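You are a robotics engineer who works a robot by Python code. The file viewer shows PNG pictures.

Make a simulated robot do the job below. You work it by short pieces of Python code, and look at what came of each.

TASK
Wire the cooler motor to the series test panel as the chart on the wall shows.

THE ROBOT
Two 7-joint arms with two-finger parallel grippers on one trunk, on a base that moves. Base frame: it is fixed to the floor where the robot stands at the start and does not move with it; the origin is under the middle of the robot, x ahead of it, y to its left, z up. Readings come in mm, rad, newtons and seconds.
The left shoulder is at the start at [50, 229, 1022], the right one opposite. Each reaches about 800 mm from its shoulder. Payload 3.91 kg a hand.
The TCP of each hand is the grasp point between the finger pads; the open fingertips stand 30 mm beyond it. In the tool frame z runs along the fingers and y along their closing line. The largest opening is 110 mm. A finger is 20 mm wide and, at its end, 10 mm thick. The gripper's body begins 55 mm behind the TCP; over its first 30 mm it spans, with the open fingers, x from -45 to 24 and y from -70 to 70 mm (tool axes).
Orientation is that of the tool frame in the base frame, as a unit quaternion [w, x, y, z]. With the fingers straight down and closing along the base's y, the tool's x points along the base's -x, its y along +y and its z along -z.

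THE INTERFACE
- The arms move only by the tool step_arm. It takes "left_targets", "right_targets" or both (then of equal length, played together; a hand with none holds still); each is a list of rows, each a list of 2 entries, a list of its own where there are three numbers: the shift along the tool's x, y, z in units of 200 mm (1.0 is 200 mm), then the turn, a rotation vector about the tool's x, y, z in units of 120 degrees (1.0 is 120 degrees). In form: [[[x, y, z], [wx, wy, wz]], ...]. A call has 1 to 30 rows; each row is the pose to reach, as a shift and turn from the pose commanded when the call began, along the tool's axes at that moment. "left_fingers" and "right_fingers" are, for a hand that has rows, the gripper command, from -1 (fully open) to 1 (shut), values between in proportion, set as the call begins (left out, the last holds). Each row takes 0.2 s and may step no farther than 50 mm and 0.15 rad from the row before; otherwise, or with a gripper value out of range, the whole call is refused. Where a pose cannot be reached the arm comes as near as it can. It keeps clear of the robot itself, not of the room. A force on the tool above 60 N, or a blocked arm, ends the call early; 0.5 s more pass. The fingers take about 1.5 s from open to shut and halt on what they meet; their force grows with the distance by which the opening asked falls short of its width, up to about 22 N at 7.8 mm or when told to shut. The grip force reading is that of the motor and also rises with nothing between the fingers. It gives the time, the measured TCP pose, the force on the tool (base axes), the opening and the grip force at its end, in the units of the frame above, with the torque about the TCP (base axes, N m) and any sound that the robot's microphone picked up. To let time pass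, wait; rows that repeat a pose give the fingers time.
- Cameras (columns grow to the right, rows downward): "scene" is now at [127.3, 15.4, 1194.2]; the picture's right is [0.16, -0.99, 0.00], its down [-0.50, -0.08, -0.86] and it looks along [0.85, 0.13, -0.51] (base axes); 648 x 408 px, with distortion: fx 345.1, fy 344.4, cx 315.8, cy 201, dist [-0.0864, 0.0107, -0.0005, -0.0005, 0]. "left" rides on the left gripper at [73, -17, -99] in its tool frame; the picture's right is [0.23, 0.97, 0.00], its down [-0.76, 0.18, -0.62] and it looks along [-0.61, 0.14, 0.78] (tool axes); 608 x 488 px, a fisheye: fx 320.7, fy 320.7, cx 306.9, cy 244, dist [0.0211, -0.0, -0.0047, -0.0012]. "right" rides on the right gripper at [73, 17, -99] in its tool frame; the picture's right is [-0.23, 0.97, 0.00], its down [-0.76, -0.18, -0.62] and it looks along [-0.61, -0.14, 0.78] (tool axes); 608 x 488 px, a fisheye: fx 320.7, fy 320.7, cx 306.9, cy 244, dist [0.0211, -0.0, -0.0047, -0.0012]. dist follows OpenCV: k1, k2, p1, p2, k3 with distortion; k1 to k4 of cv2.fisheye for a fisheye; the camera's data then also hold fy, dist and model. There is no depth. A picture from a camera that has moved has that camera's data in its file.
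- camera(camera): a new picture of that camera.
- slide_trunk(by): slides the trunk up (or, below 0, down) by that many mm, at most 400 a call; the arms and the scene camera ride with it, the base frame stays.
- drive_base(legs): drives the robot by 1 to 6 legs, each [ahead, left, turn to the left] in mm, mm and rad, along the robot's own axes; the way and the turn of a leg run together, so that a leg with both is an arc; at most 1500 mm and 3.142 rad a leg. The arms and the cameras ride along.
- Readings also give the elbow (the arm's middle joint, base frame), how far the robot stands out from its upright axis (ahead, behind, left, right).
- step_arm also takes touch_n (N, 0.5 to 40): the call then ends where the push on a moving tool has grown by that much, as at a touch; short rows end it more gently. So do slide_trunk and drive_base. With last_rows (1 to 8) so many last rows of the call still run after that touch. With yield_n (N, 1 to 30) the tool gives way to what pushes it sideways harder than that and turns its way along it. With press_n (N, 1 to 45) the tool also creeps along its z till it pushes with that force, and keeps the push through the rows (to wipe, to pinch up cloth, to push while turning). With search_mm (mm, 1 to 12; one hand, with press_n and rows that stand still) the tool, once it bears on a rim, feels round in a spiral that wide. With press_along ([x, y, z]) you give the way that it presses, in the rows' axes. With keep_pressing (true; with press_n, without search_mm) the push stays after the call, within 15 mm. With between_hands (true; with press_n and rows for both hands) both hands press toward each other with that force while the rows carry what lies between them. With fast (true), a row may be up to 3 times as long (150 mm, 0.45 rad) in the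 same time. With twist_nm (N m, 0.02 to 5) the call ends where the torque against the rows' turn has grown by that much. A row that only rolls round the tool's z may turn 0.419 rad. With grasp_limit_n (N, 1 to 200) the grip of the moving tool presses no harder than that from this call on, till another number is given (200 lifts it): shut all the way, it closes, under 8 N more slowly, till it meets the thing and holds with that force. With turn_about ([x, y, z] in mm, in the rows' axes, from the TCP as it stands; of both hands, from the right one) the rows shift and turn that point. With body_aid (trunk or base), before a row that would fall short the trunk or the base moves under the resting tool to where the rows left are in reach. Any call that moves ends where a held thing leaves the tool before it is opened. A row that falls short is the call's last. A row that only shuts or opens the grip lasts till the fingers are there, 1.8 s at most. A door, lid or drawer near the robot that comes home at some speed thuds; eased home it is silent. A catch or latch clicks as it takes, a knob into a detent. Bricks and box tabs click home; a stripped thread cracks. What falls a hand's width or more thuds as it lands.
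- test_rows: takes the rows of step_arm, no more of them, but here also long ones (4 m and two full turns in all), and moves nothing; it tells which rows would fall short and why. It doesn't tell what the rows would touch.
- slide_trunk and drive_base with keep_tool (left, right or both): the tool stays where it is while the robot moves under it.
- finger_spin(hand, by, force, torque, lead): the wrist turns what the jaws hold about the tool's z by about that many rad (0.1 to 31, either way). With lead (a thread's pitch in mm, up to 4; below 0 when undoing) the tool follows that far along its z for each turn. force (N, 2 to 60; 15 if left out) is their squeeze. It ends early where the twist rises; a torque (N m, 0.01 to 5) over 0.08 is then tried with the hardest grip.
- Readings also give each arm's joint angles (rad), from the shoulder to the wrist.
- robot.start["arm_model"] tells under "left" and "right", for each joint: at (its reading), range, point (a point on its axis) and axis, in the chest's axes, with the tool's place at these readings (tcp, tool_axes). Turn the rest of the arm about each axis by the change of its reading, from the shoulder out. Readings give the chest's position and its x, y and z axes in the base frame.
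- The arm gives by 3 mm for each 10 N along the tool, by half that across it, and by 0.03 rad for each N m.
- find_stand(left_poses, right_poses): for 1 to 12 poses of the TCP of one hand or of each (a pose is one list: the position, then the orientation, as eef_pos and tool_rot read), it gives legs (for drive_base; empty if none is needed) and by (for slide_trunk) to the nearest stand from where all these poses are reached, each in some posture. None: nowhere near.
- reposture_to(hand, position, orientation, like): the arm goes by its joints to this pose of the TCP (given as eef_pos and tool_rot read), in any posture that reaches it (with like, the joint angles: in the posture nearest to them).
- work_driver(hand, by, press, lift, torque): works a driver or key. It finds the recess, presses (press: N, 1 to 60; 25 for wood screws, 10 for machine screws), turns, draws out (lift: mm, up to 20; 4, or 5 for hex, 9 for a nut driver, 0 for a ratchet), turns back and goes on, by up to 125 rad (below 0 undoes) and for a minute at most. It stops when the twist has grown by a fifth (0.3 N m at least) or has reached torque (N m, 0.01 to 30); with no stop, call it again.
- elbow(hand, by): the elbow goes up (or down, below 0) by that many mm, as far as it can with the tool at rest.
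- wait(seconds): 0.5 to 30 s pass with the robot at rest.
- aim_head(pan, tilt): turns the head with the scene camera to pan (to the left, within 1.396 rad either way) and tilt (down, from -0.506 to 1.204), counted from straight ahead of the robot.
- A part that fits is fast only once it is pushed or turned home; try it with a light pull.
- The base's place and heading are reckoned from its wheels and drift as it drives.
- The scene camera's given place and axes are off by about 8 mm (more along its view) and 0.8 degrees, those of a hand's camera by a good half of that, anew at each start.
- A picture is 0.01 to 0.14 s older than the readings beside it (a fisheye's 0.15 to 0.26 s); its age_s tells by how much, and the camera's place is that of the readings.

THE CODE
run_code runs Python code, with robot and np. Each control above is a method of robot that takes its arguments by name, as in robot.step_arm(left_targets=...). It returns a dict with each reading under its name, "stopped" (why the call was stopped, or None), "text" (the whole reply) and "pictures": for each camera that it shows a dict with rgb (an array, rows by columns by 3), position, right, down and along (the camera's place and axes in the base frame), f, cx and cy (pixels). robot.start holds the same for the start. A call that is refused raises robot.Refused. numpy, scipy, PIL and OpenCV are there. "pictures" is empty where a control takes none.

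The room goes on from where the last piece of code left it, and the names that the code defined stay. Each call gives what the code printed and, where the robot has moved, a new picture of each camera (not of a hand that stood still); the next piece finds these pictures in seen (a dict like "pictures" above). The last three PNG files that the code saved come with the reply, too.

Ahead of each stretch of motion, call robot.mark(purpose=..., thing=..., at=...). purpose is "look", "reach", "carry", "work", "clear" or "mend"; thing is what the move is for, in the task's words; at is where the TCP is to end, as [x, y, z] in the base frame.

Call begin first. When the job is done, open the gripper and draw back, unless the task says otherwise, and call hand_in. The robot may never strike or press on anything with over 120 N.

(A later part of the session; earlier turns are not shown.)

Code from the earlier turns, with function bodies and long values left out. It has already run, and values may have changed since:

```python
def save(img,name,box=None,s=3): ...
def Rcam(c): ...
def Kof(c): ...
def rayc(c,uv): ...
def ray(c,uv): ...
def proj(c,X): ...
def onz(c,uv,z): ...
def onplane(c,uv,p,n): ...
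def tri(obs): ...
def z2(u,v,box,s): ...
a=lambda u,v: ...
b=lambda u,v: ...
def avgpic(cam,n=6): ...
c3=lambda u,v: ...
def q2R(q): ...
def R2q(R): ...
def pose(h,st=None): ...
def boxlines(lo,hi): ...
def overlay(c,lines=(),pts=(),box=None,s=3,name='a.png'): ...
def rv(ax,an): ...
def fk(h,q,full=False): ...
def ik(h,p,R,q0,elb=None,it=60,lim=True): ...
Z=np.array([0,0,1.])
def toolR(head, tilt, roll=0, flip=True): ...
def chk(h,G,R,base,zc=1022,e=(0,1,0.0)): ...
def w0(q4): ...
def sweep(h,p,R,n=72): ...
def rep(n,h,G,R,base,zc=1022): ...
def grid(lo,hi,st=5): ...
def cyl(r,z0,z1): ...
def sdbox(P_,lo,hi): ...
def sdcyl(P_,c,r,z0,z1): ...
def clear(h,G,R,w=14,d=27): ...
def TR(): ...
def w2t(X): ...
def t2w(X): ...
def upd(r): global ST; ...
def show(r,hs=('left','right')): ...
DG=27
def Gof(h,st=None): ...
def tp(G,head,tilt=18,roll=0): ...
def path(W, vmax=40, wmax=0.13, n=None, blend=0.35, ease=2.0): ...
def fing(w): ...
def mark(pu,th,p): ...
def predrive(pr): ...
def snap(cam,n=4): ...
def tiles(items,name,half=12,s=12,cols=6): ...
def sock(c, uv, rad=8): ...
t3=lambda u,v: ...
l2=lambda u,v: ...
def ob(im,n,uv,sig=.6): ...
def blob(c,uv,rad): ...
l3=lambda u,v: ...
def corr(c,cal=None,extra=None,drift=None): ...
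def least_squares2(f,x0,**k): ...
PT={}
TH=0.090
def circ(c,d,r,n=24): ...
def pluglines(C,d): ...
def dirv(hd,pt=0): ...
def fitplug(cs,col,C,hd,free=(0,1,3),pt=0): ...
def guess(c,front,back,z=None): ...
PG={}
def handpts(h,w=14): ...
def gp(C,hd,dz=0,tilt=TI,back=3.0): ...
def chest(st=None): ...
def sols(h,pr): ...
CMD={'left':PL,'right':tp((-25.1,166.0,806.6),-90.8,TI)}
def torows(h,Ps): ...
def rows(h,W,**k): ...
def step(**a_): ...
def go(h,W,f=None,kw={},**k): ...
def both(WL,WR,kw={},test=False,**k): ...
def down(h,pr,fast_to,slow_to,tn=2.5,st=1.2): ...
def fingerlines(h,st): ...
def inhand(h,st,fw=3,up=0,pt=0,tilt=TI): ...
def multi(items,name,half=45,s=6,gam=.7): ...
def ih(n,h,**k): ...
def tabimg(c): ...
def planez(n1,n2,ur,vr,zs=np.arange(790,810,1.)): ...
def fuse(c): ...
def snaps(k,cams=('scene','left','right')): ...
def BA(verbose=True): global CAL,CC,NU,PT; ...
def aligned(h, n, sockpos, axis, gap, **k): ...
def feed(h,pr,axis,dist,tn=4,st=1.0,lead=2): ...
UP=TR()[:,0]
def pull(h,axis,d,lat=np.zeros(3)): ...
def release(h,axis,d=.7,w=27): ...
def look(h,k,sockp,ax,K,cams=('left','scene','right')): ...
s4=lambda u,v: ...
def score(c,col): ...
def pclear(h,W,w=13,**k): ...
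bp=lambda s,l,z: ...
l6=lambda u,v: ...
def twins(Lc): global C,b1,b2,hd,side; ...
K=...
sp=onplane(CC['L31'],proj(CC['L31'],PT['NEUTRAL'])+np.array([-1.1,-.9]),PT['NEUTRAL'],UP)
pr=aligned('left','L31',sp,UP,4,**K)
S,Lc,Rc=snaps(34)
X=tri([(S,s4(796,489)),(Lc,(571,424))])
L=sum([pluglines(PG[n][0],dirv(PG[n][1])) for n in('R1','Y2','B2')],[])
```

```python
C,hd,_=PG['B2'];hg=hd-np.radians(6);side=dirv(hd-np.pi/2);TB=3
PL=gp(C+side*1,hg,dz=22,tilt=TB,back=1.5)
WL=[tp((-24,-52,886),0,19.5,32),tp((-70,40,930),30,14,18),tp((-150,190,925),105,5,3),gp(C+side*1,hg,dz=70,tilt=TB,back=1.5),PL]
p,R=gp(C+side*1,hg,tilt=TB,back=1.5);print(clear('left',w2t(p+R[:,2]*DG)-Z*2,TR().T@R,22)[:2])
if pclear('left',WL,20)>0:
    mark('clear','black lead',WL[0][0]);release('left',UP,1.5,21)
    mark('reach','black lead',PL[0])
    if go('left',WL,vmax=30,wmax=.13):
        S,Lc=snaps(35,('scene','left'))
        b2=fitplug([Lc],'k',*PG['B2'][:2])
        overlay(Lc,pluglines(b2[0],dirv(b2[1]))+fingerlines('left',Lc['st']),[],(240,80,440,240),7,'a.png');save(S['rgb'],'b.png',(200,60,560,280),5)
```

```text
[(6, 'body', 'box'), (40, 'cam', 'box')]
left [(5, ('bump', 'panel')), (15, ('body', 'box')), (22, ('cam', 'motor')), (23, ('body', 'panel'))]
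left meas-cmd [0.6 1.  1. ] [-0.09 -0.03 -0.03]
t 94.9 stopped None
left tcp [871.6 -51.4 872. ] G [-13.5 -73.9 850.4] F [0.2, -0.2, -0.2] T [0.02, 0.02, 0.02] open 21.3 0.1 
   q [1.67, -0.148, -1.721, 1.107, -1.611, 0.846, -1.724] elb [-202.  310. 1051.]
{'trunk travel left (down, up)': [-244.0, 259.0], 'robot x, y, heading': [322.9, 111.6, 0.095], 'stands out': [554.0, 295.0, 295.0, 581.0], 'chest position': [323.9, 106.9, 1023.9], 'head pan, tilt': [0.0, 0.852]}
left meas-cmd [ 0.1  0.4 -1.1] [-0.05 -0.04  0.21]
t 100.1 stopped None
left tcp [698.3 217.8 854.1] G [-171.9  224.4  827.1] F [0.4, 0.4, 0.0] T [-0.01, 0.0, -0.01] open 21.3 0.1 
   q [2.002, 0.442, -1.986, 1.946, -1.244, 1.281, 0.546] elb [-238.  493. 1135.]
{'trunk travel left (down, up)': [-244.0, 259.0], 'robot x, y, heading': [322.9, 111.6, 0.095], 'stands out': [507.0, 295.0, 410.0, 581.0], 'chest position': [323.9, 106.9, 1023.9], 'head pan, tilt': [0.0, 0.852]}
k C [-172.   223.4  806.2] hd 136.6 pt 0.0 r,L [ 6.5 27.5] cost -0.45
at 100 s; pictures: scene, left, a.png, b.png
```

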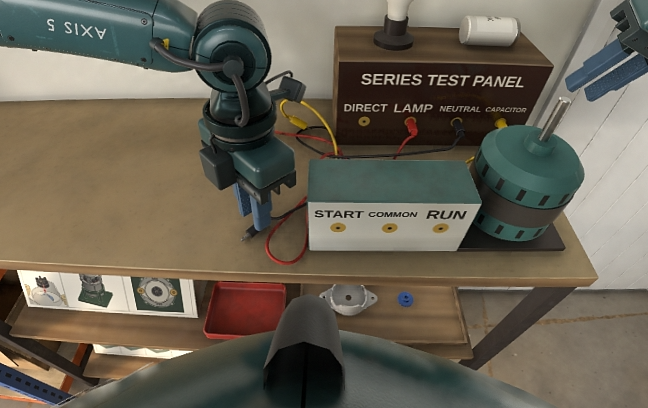

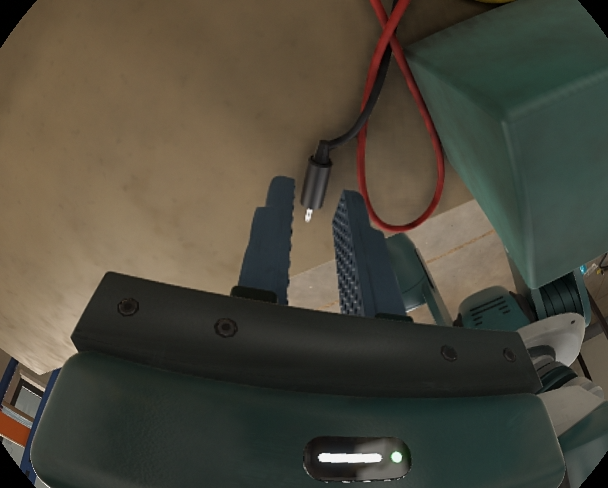

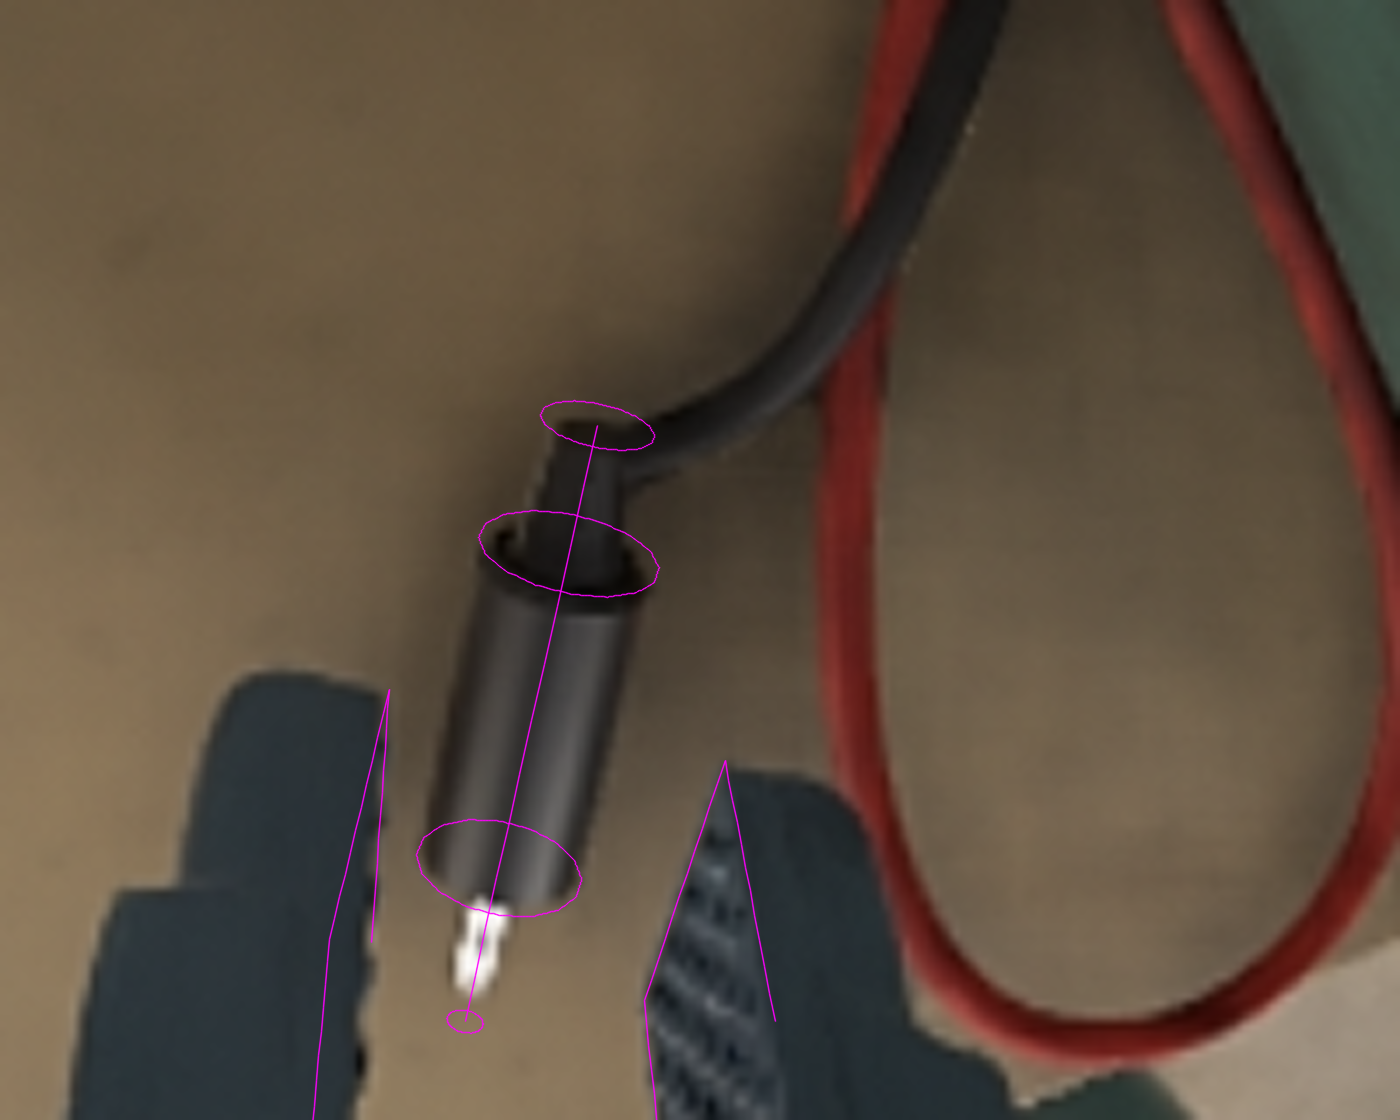

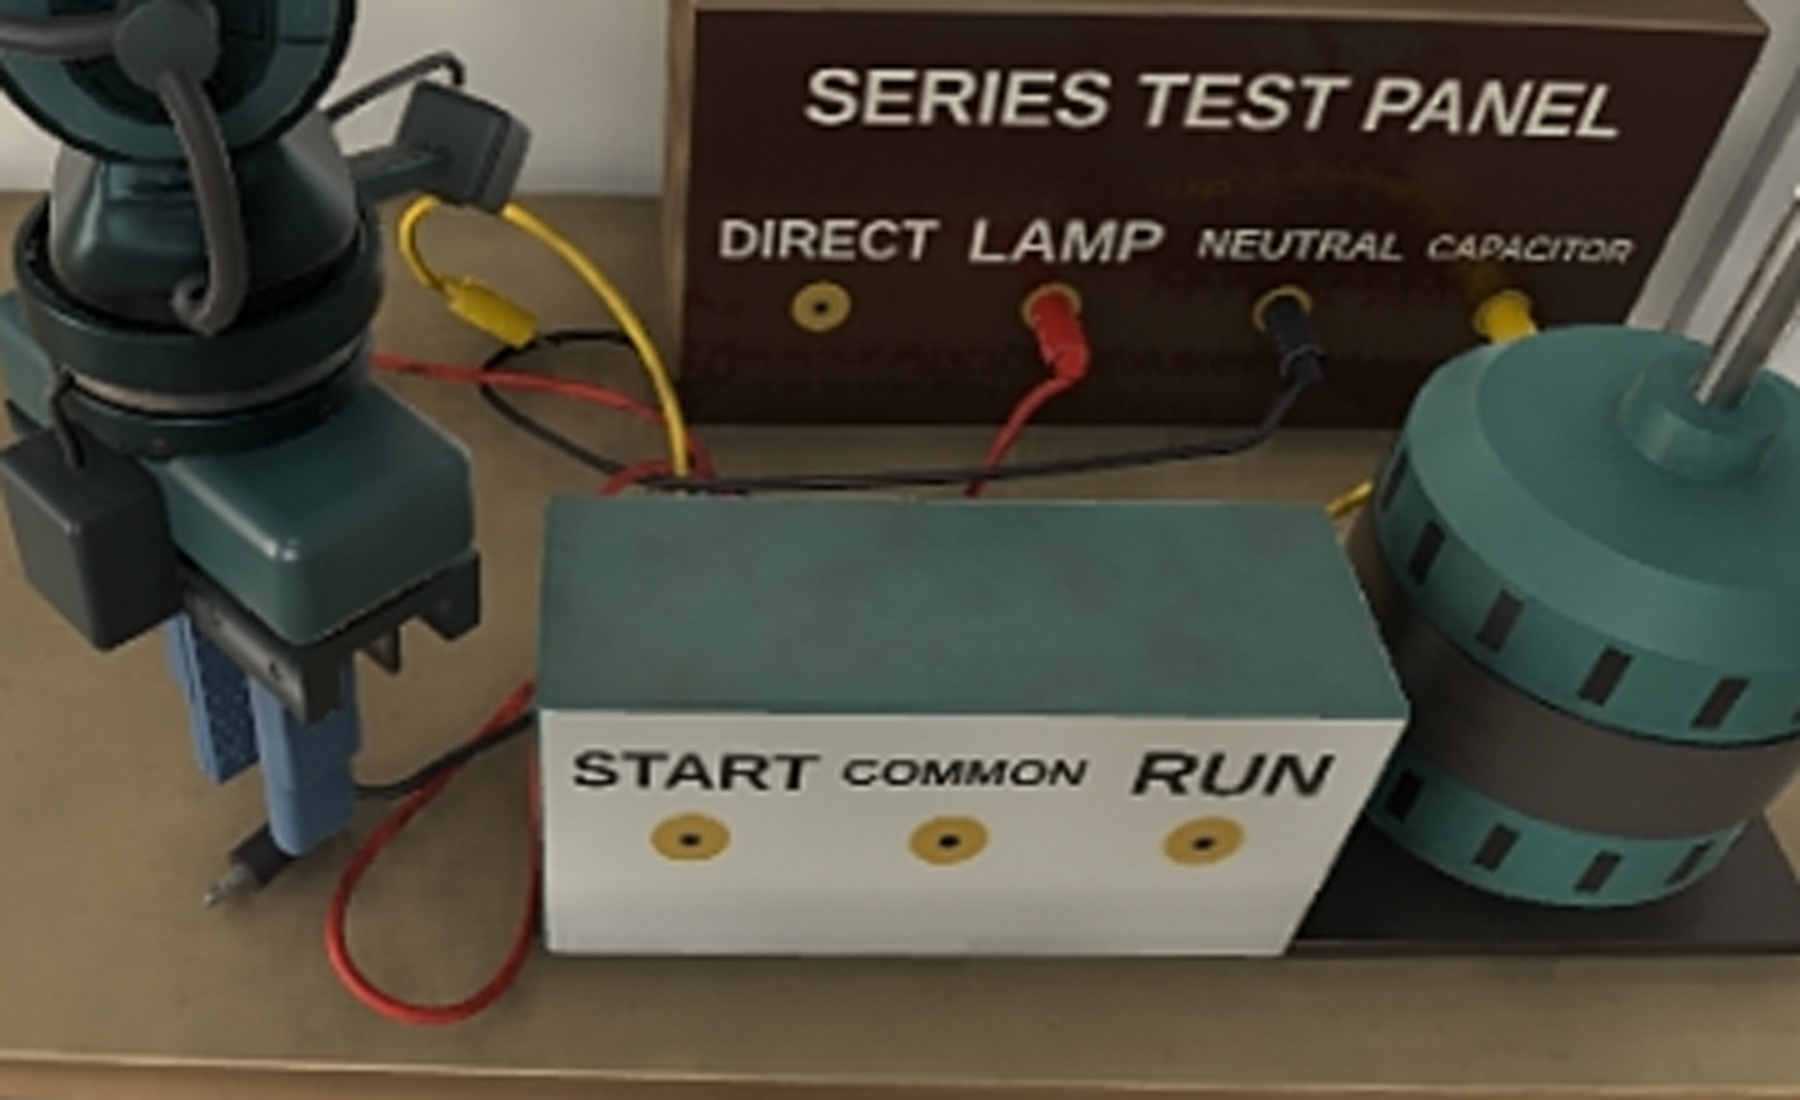

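```python
C,hd,_=b2;side=dirv(hd-np.pi/2)
PL=gp(C+side*1,hd-np.radians(2),dz=-2,tilt=TB,back=1.5)
if pclear('left',[PL],21)>3:
    r=down('left',PL,809,804.3,tn=3,st=2.4)
    r=step(left_targets=torows('left',[CMD['left']]),left_fingers=1)
    S,Lc=snaps(36,('scene','left'));K=dict(fw=2.2,up=2,tilt=TB)
    multi([ih(n,'left',**K) for n in('L36','S36')],'a.png',56)
```

```text
left [(4, ('body', 'box')), (39, ('fing', 'box')), (43, ('cam', 'box')), (46, ('flange', 'box'))]
left meas-cmd [0.7 1.5 0.7] [ 0.02  0.05 -0.22]
t 101.6 stopped None
left tcp [700.7 218.2 832. ] G [-169.5  224.6  805. ] F [0.4, -0.7, -0.3] T [-0.02, -0.01, 0.0] open 21.3 0.1 
   q [1.96, 0.429, -2.016, 1.937, -1.292, 1.243, 0.574] elb [-233.  487. 1124.]
{'trunk travel left (down, up)': [-244.0, 259.0], 'robot x, y, heading': [322.9, 111.6, 0.095], 'stands out': [507.0, 295.0, 407.0, 581.0], 'chest position': [323.9, 106.9, 1023.9], 'head pan, tilt': [0.0, 0.852]}
left meas-cmd [0.7 1.5 0.8] [ 0.02  0.05 -0.22]
t 102.4 stopped None
left tcp [700.7 218.2 832.1] G [-169.5  224.6  805.1] F [-0.6, 0.9, -0.1] T [-0.02, -0.02, -0.01] open 11.8 22.2 
   q [1.96, 0.428, -2.016, 1.937, -1.292, 1.243, 0.574] elb [-233.  487. 1124.]
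{'trunk travel left (down, up)': [-244.0, 259.0], 'robot x, y, heading': [322.9, 111.6, 0.095], 'stands out': [507.0, 295.0, 407.0, 581.0], 'chest position': [323.9, 106.9, 1023.9], 'head pan, tilt': [0.0, 0.852]}
at 102 s; pictures: scene, left, a.png
```

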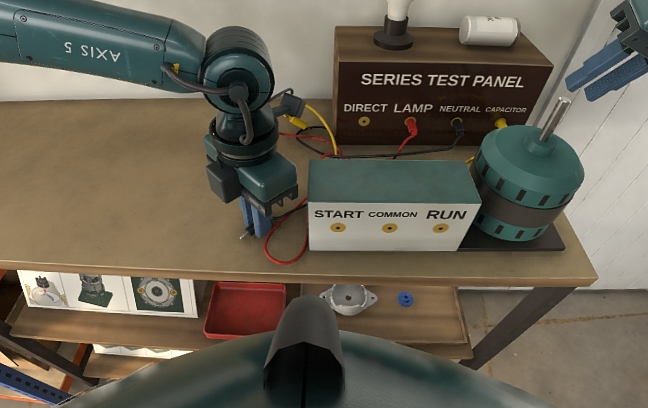

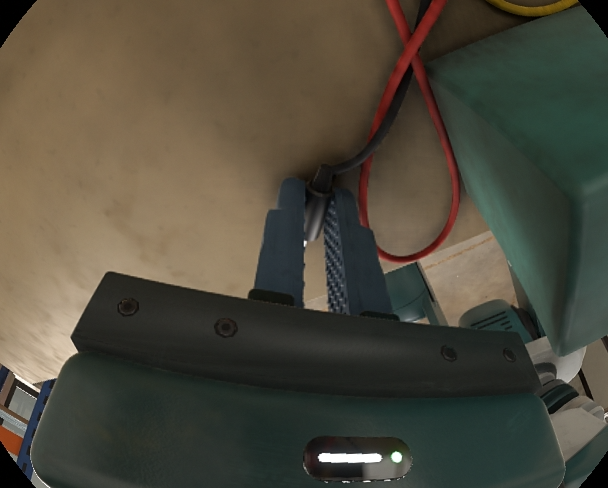

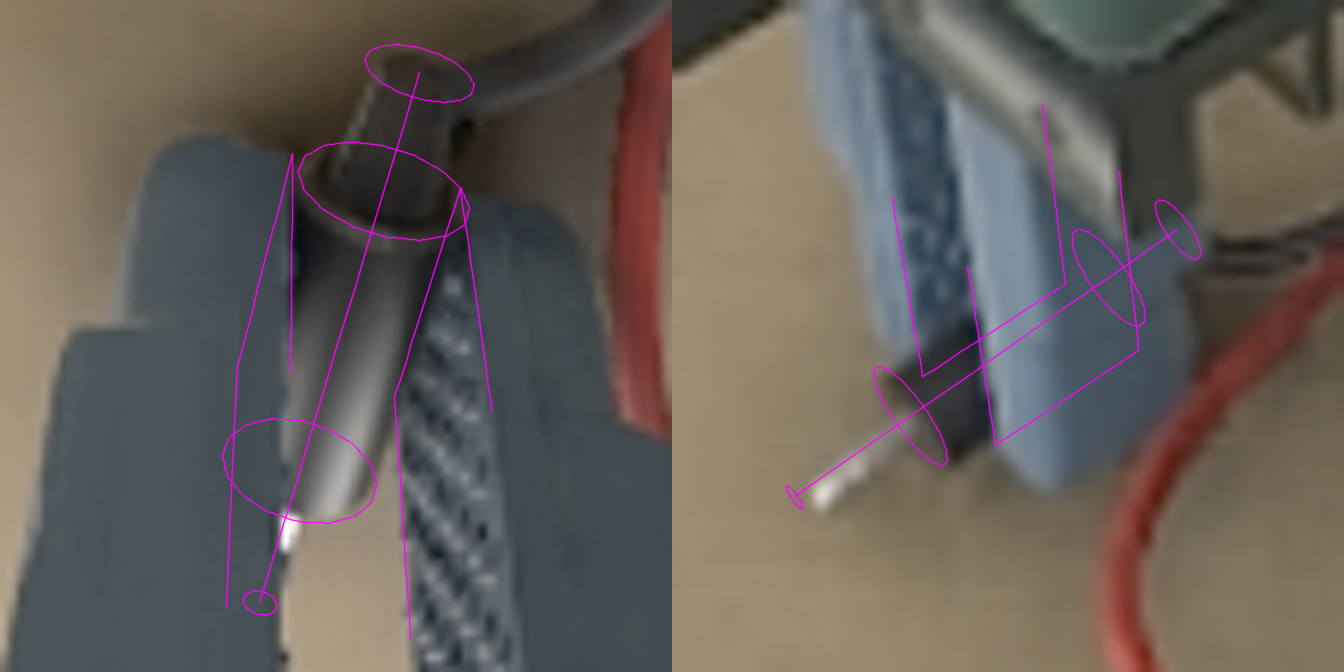

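```python
HB=np.degrees(0.076-TH);UB=dirv(0.076)
WL=[tp((-174,232,845),130,TB),tp((-248,205,868),78,TB,5),tp((-264,115,864),18,TB,16),tp((-248,61.5,847.6),HB,TB,20)]
if pclear('left',WL)>3:
    mark('carry','black lead to COMMON',WL[-1][0])
    if go('left',WL,vmax=18,wmax=.125,ease=2):
        K=dict(fw=2.2,up=1.6,tilt=TB)
        look('left',37,PT['COMMON'],UB,K,('left','scene'));save(CC['S37']['rgb'],'a.png',(200,60,560,300),5)
```

```text
left [(6, ('body', 'box')), (26, ('fing', 'box')), (27, ('bump', 'box')), (46, ('cam', 'box'))]
left meas-cmd [-0.6  1.2 -1.2] [-0.18  0.03 -0.12]
t 107.8 stopped None
left tcp [633.3  59.9 871.7] G [-248.6   62.6  846.4] F [1.1, 1.2, -0.3] T [0.06, 0.01, -0.01] open 11.8 21.7 
   q [1.829, 0.239, -1.7, 2.079, -1.525, 1.061, -1.295] elb [-207.  430. 1102.]
{'trunk travel left (down, up)': [-244.0, 259.0], 'robot x, y, heading': [322.9, 111.6, 0.095], 'stands out': [507.0, 295.0, 342.0, 581.0], 'chest position': [323.9, 106.9, 1024.4], 'head pan, tilt': [0.0, 0.852]}
depth [-9.2, -9.7] F [ 1.2  1.1 -0.3]
at 108 s; pictures: scene, left, b.png, c.png, a.png
```

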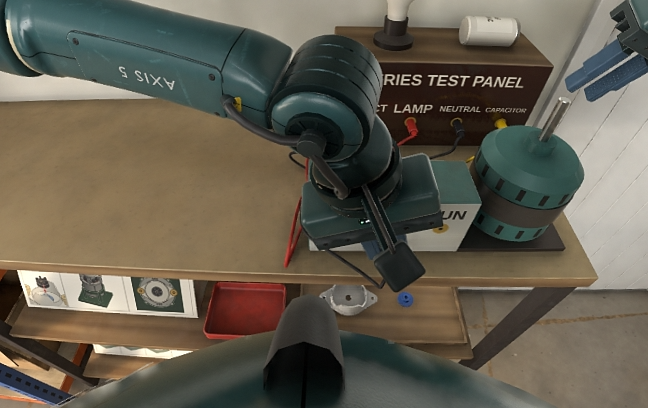

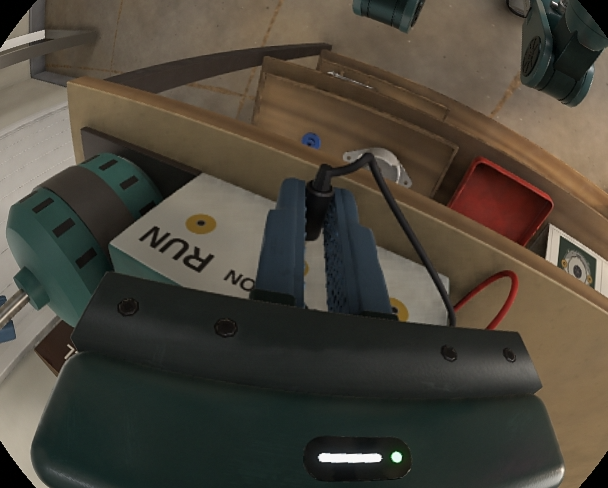

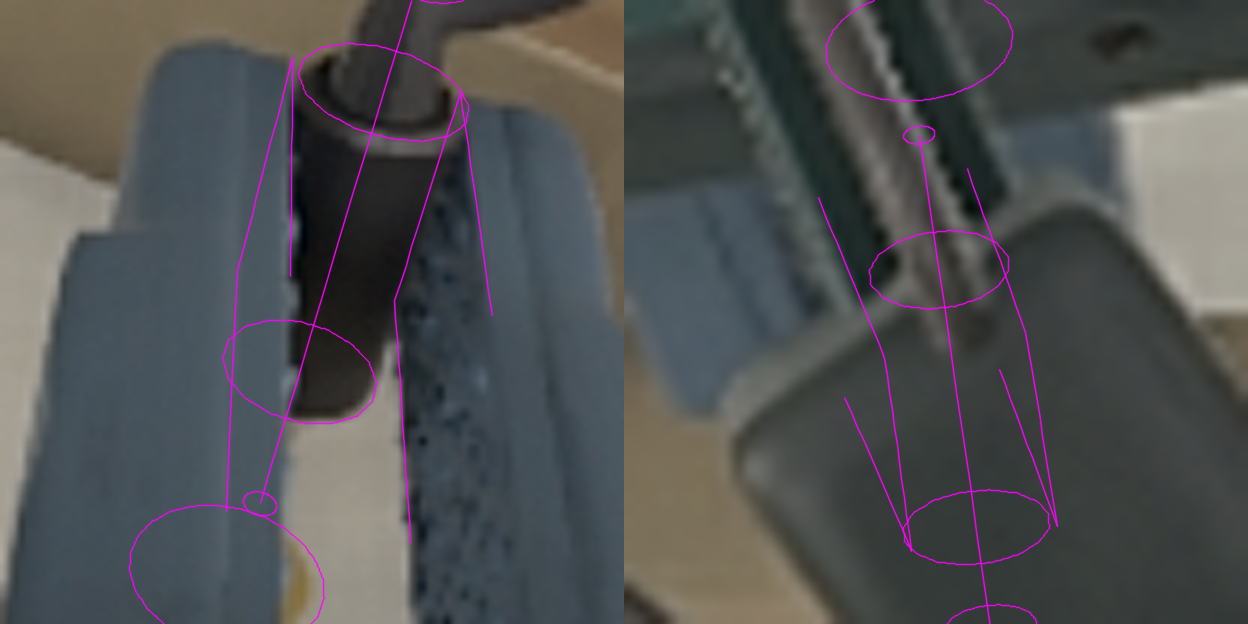

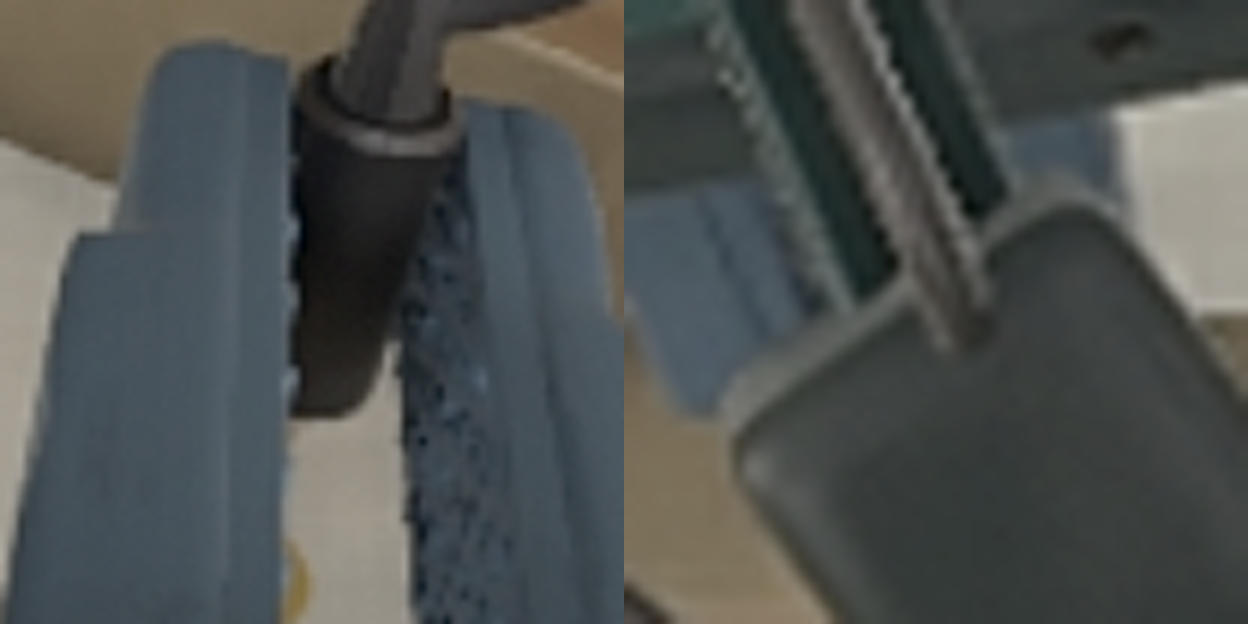

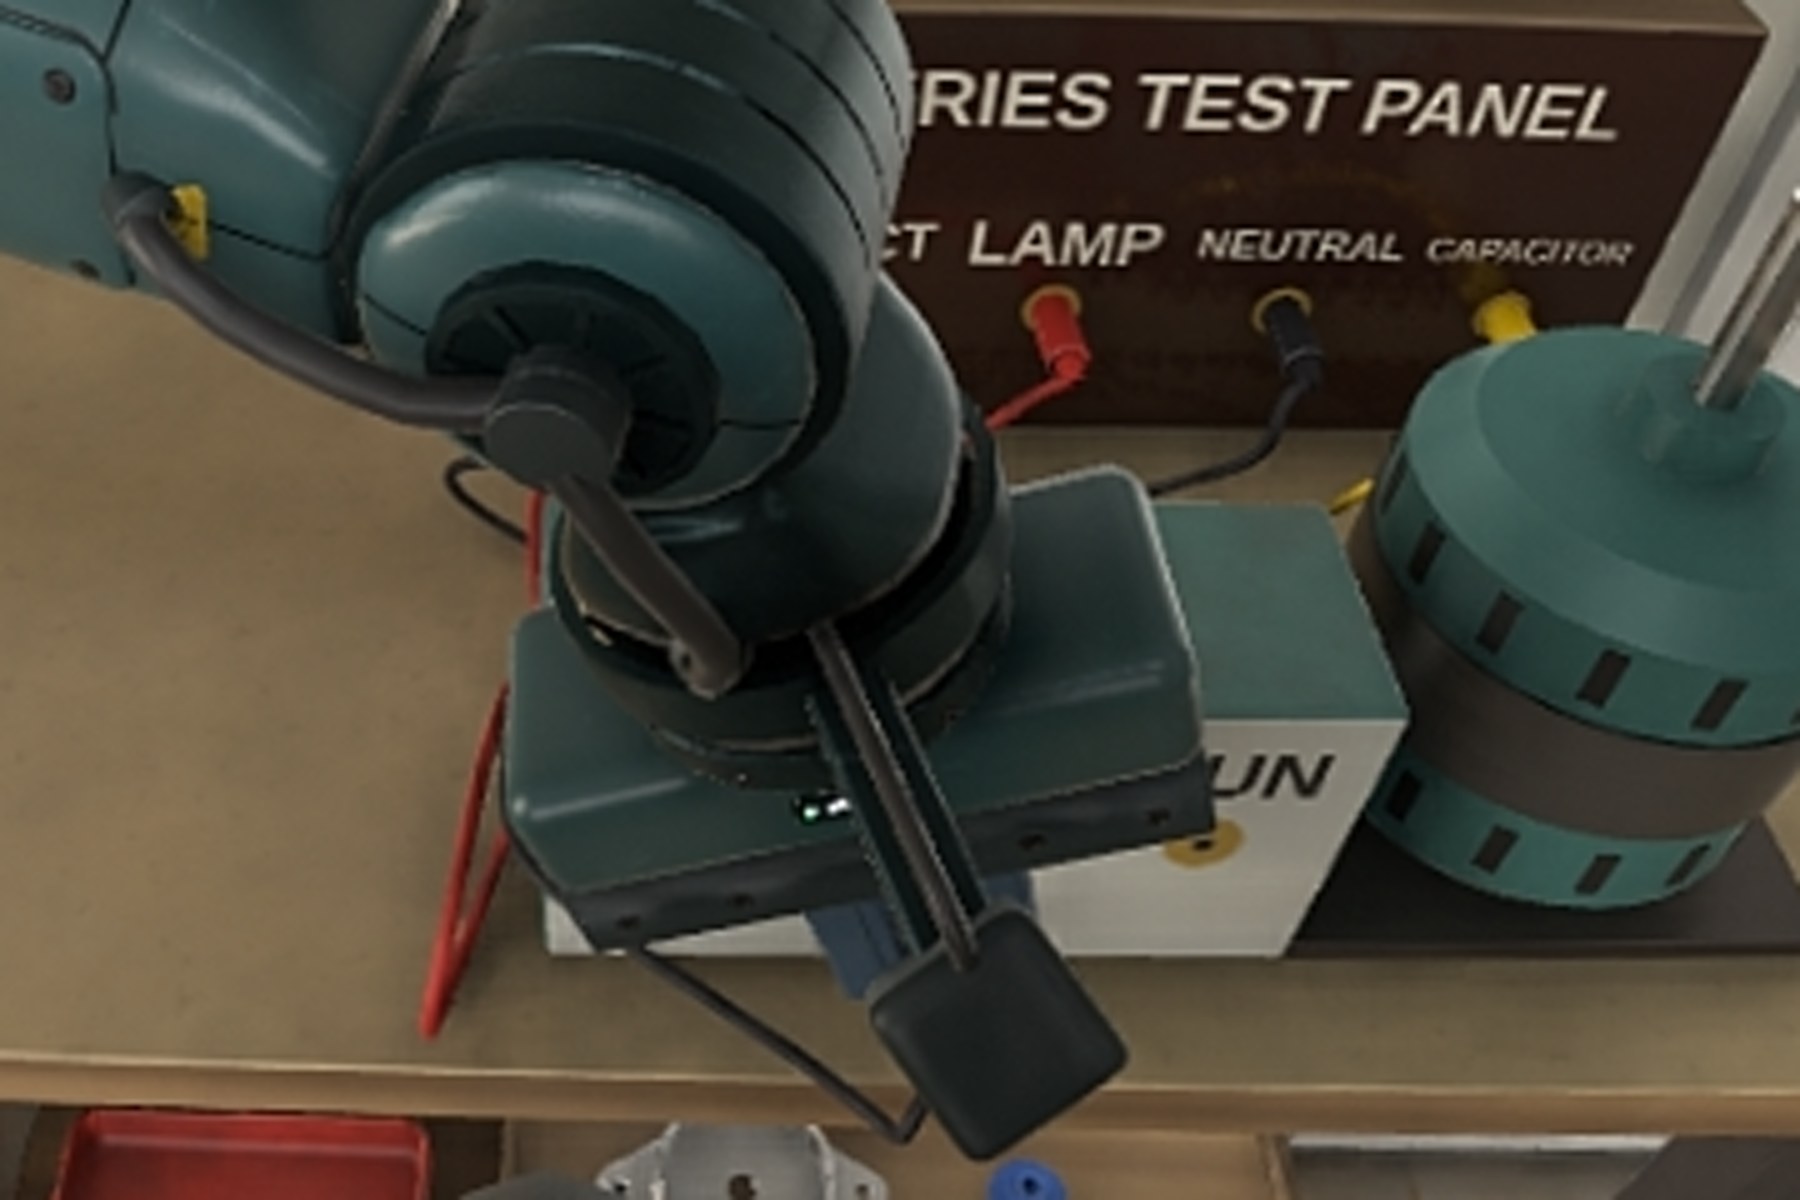

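```python
Lc=CC['L37'];uv=sock(Lc,proj(Lc,PT['RUN']),16);off=onplane(Lc,uv,PT['RUN'],UB)-PT['RUN'];print(uv,proj(Lc,PT['RUN']),TR().T@off)
L=[]
for n in('RUN','COMMON','START'):
    X=circ(PT[n]+off,UB,9);L+=list(zip(X[:-1],X[1:]))
overlay(Lc,L,[],(170,190,430,340),6,'a.png')
```

```text
(np.float64(200.58880609295403), np.float64(222.65562038520977)) [202.132 224.541] [-0.024 -1.747 -0.877]
at 108 s; pictures: a.png
```

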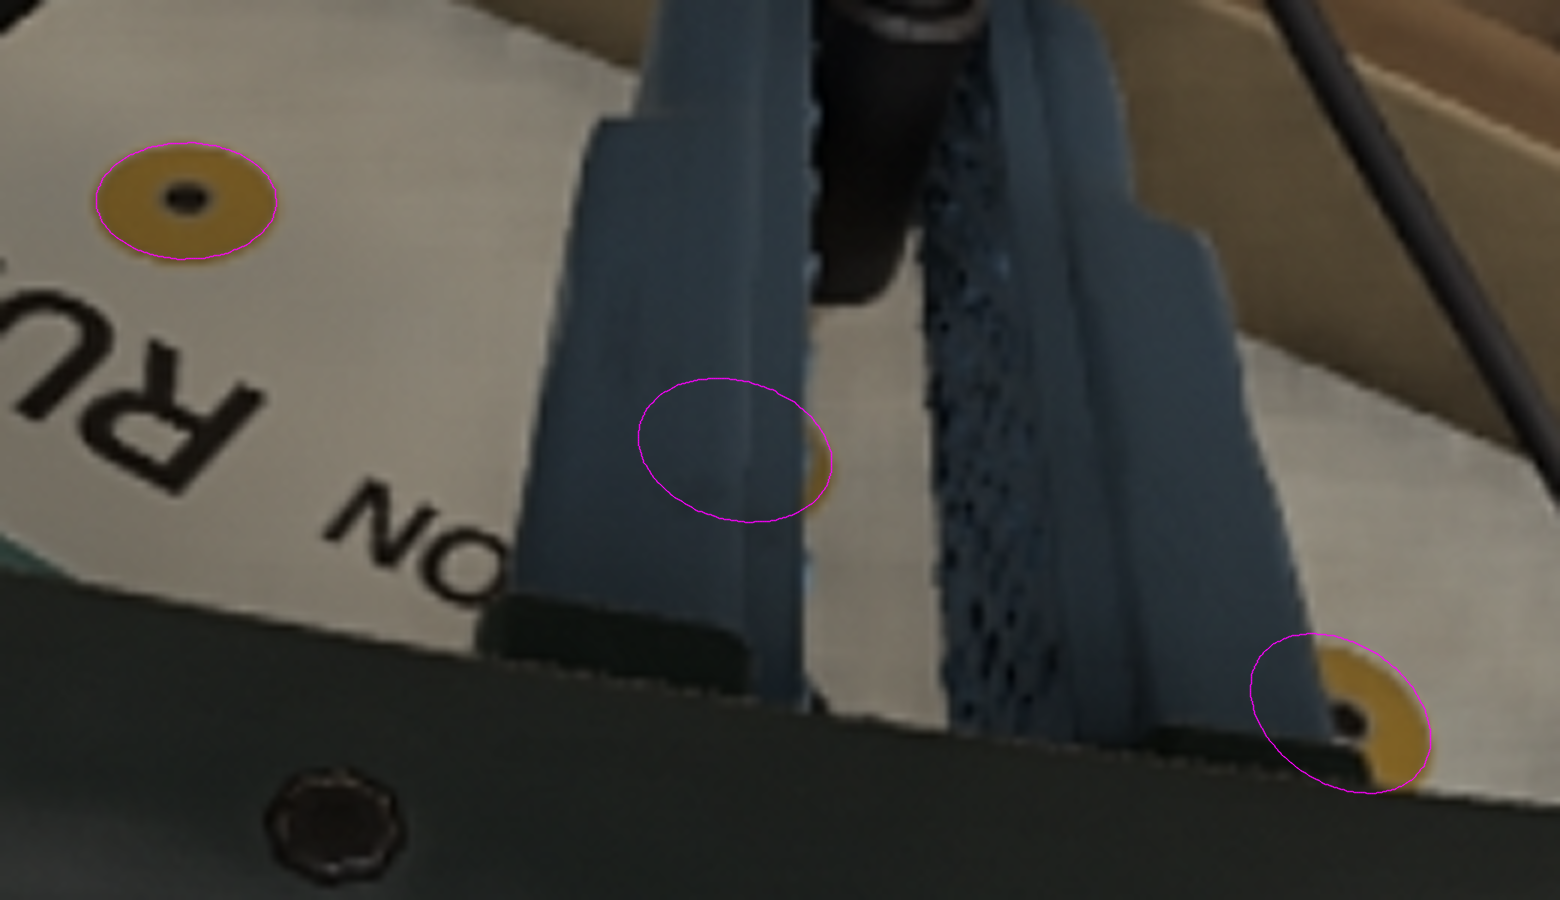

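```python
sp=PT['COMMON']+TR()@np.array([0,-1.5,-.3])
pr=aligned('left','L37',sp,UB,3.5,**K)
mark('work','black lead into COMMON',pr[0]+UB*19)
r=feed('left',pr,UB,13.2,tn=4,st=1.2)
look('left',38,sp,UB,K,('left','scene'))
```

```text
tip [-216.6   62.6  848.6] shift [ 5.7 -2.5  0.3] turn 0.2
left meas-cmd [0.  1.7 0. ] [-0.19 -0.06  0.09]
t 110.5 stopped stopped in row 11 (left hand): the force on the tool changed by as much as was asked; the commanded pose now lies on the row's line, as far along as the tool got
left tcp [648.6  59.1 873.3] G [-233.3   60.5  848. ] F [1.1, 2.2, 0.7] T [0.06, -0.01, 0.07] open 11.8 22.2 
   q [1.822, 0.237, -1.696, 2.032, -1.508, 1.073, -1.339] elb [-209.  433. 1099.]
{'trunk travel left (down, up)': [-244.0, 259.0], 'robot x, y, heading': [323.0, 111.6, 0.095], 'stands out': [507.0, 295.0, 340.0, 581.0], 'chest position': [324.0, 107.1, 1024.4], 'head pan, tilt': [0.0, 0.852], 'stopped in row 11 (left hand)': "the force on the tool changed by as much as was asked; the commanded pose now lies on the row's line, as far along as the tool got"}
depth [5.7, 5.6] F [1.3 2.1 0.7]
at 111 s; pictures: scene, left, b.png, c.png
```

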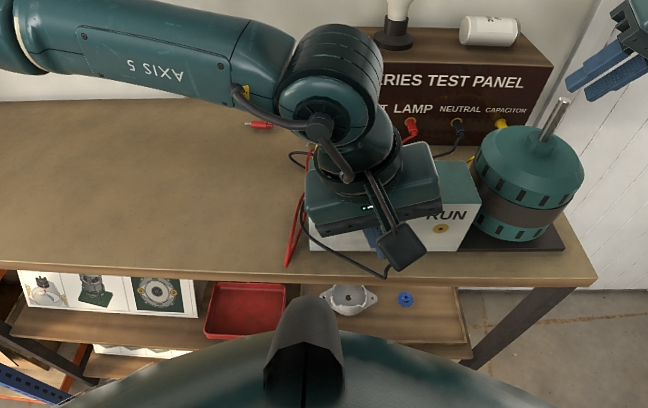

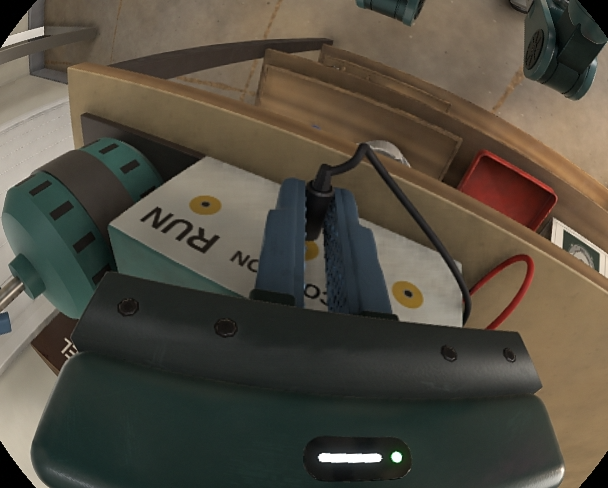

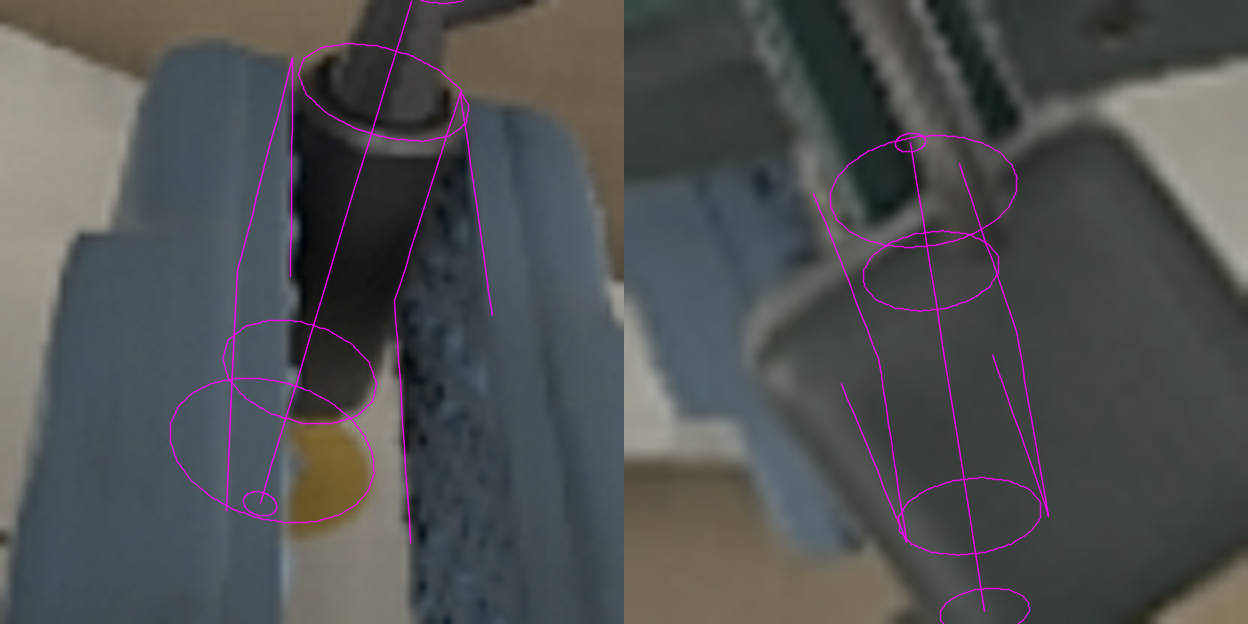

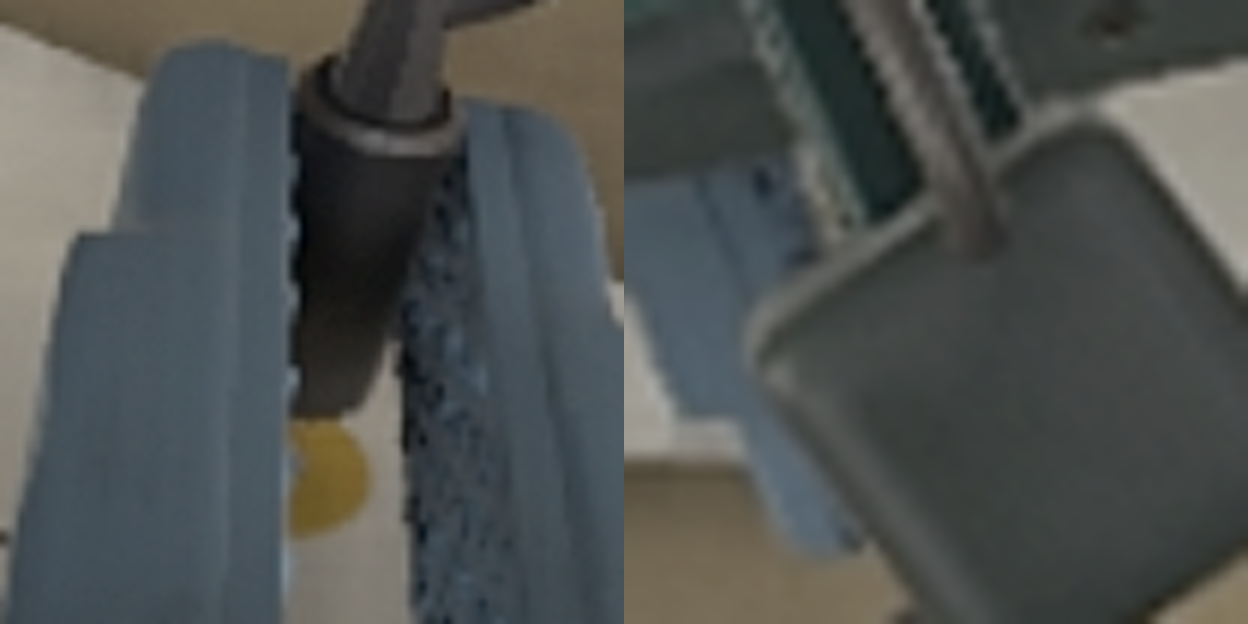

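```python
pr=(CMD['left'][0]+TR()@np.array([0,.3,.2]),CMD['left'][1])
r=feed('left',pr,UB,20.8,tn=17,lead=0,st=1.6)
look('left',39,sp,UB,K,('left','scene'))
```

```text
left meas-cmd [0.  2.8 0.7] [-0.04  0.21 -0.31]
t 113.5 stopped stopped in row 12 (left hand): the force on the tool changed by as much as was asked; the commanded pose now lies on the row's line, as far along as the tool got
left tcp [658.6  61.3 874.2] G [-223.4   61.8  848.9] F [2.1, 0.5, 0.3] T [0.02, -0.15, 0.07] open 11.8 22.4 
   q [1.81, 0.243, -1.693, 1.998, -1.492, 1.082, -1.389] elb [-208.  435. 1094.]
{'trunk travel left (down, up)': [-244.0, 259.0], 'robot x, y, heading': [323.1, 111.6, 0.095], 'stands out': [507.0, 295.0, 340.0, 581.0], 'chest position': [324.3, 106.9, 1024.4], 'head pan, tilt': [0.0, 0.852], 'heard': 'snap', 'stopped in row 12 (left hand)': "the force on the tool changed by as much as was asked; the commanded pose now lies on the row's line, as far along as the tool got"}
depth [15.6, 15.5] F [2.1 0.3 0.3]
at 113 s; pictures: scene, left, b.png, c.png
```

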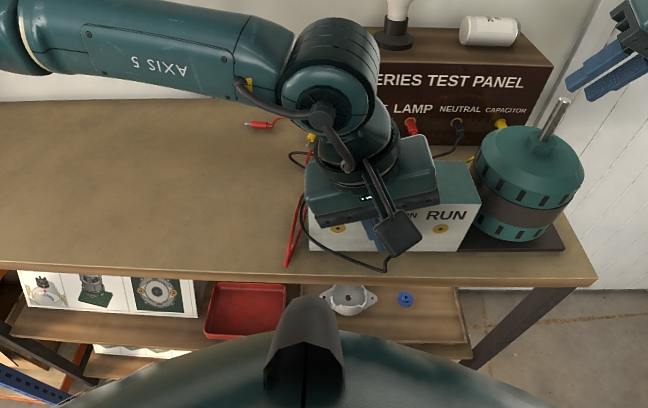

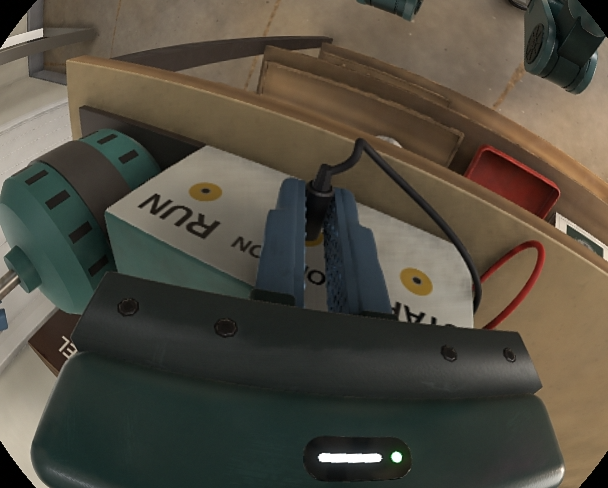

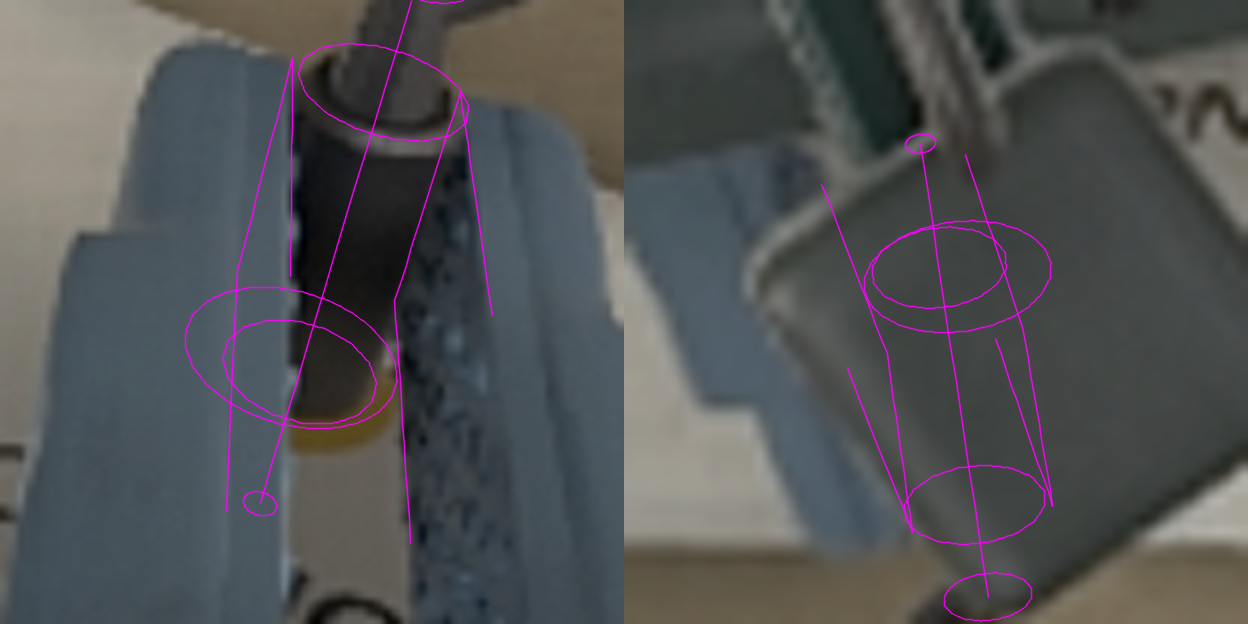

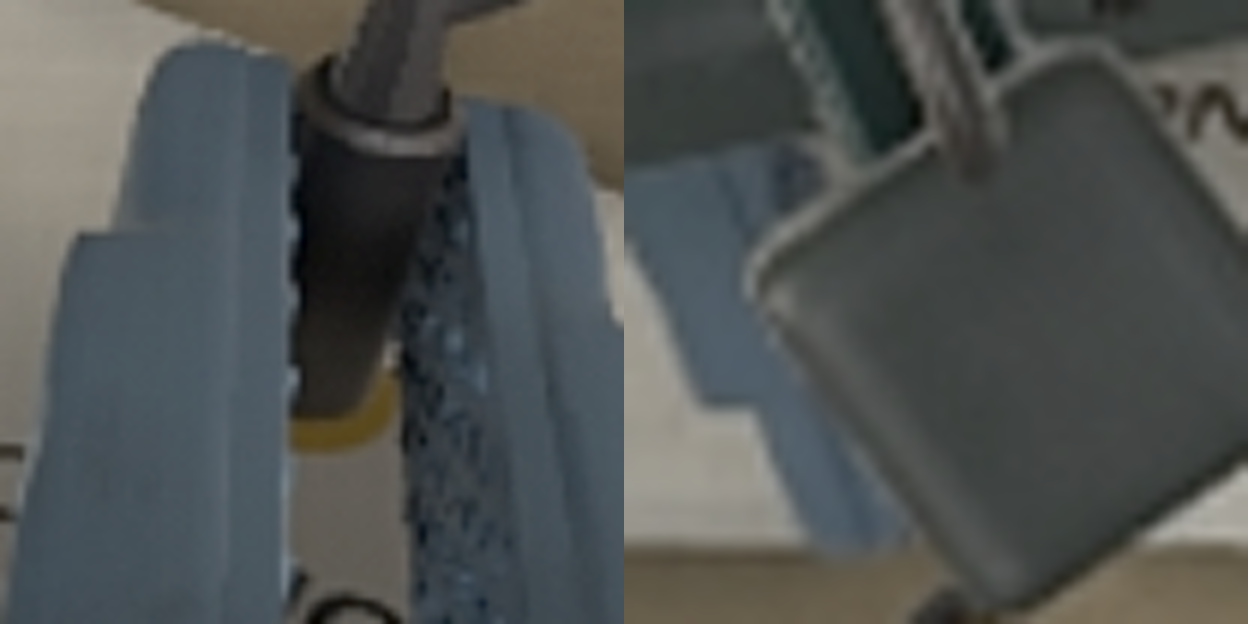

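```python
mark('work','black lead, light pull',CMD['left'][0]-UB*.7)
g0=Gof('left');r=pull('left',UB,.7);print('moved',(Gof('left')-g0)@UB)
WL=[tp((-230,76,892),HB,TB,20),tp((-200,170,950),25,TB,12),tp((0,280,935),75,TB,0)]
if np.array(r['left_force'])@UB>2 and pclear('left',WL,22)>0:
    mark('clear','black lead',WL[0][0]);release('left',UB,1.5,24)
    mark('reach','red lead',WL[-1][0])
    if go('left',WL,vmax=30,wmax=.13):
        S,Lc,Rc=snaps(40);save(S['rgb'],'a.png',(200,60,560,300),5);save(Lc['rgb'],'b.png',(100,0,608,250),3.5 and 4)
```

```text
left meas-cmd [0.4 2.8 0.5] [-0.42 -0.3   0.  ]
t 114.6 stopped None
left tcp [658.3  61.2 874. ] G [-223.4   61.6  848.7] F [3.8, 0.3, -0.7] T [0.02, -0.13, 0.08] open 11.8 22.0 
   q [1.812, 0.246, -1.695, 2.009, -1.508, 1.075, -1.372] elb [-209.  435. 1094.]
{'trunk travel left (down, up)': [-244.0, 259.0], 'robot x, y, heading': [322.9, 111.6, 0.095], 'stands out': [507.0, 295.0, 342.0, 581.0], 'chest position': [324.2, 106.9, 1024.4], 'head pan, tilt': [0.0, 0.852]}
F table [ 3.8 -0.  -0.7]
moved -0.027925450479454533
left [(6, ('fing', 'box')), (15, ('body', 'box')), (31, ('bump', 'box')), (68, ('body', 'wall'))]
left meas-cmd [-0.4  2.4  0.5] [-0.41  0.17  0.04]
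t 115.4 stopped None
left tcp [659.   60.9 874. ] G [-222.9   61.2  848.7] F [0.1, -1.3, 0.1] T [0.01, 0.03, 0.02] open 23.5 0.1 
   q [1.808, 0.246, -1.693, 2.0, -1.497, 1.077, -1.382] elb [-202.  435. 1091.]
{'trunk travel left (down, up)': [-244.0, 259.0], 'robot x, y, heading': [322.9, 111.6, 0.095], 'stands out': [507.0, 295.0, 341.0, 581.0], 'chest position': [323.9, 106.8, 1024.4], 'head pan, tilt': [0.0, 0.852]}
left meas-cmd [-1.   1.9 -0.2] [-0.02  0.28 -0.38]
t 119.1 stopped None
left tcp [862.  290.  961.8] G [ -1.1 281.9 934.8] F [-0.1, 0.8, -0.8] T [-0.02, 0.0, -0.03] open 23.5 0.0 
   q [1.962, 0.363, -1.827, 1.189, -1.236, 1.635, -1.059] elb [-229.  471. 1134.]
{'trunk travel left (down, up)': [-244.0, 259.0], 'robot x, y, heading': [322.9, 111.6, 0.095], 'stands out': [613.0, 295.0, 392.0, 581.0], 'chest position': [323.2, 106.9, 1024.2], 'head pan, tilt': [0.0, 0.852]}
at 119 s; pictures: scene, left, a.png
```

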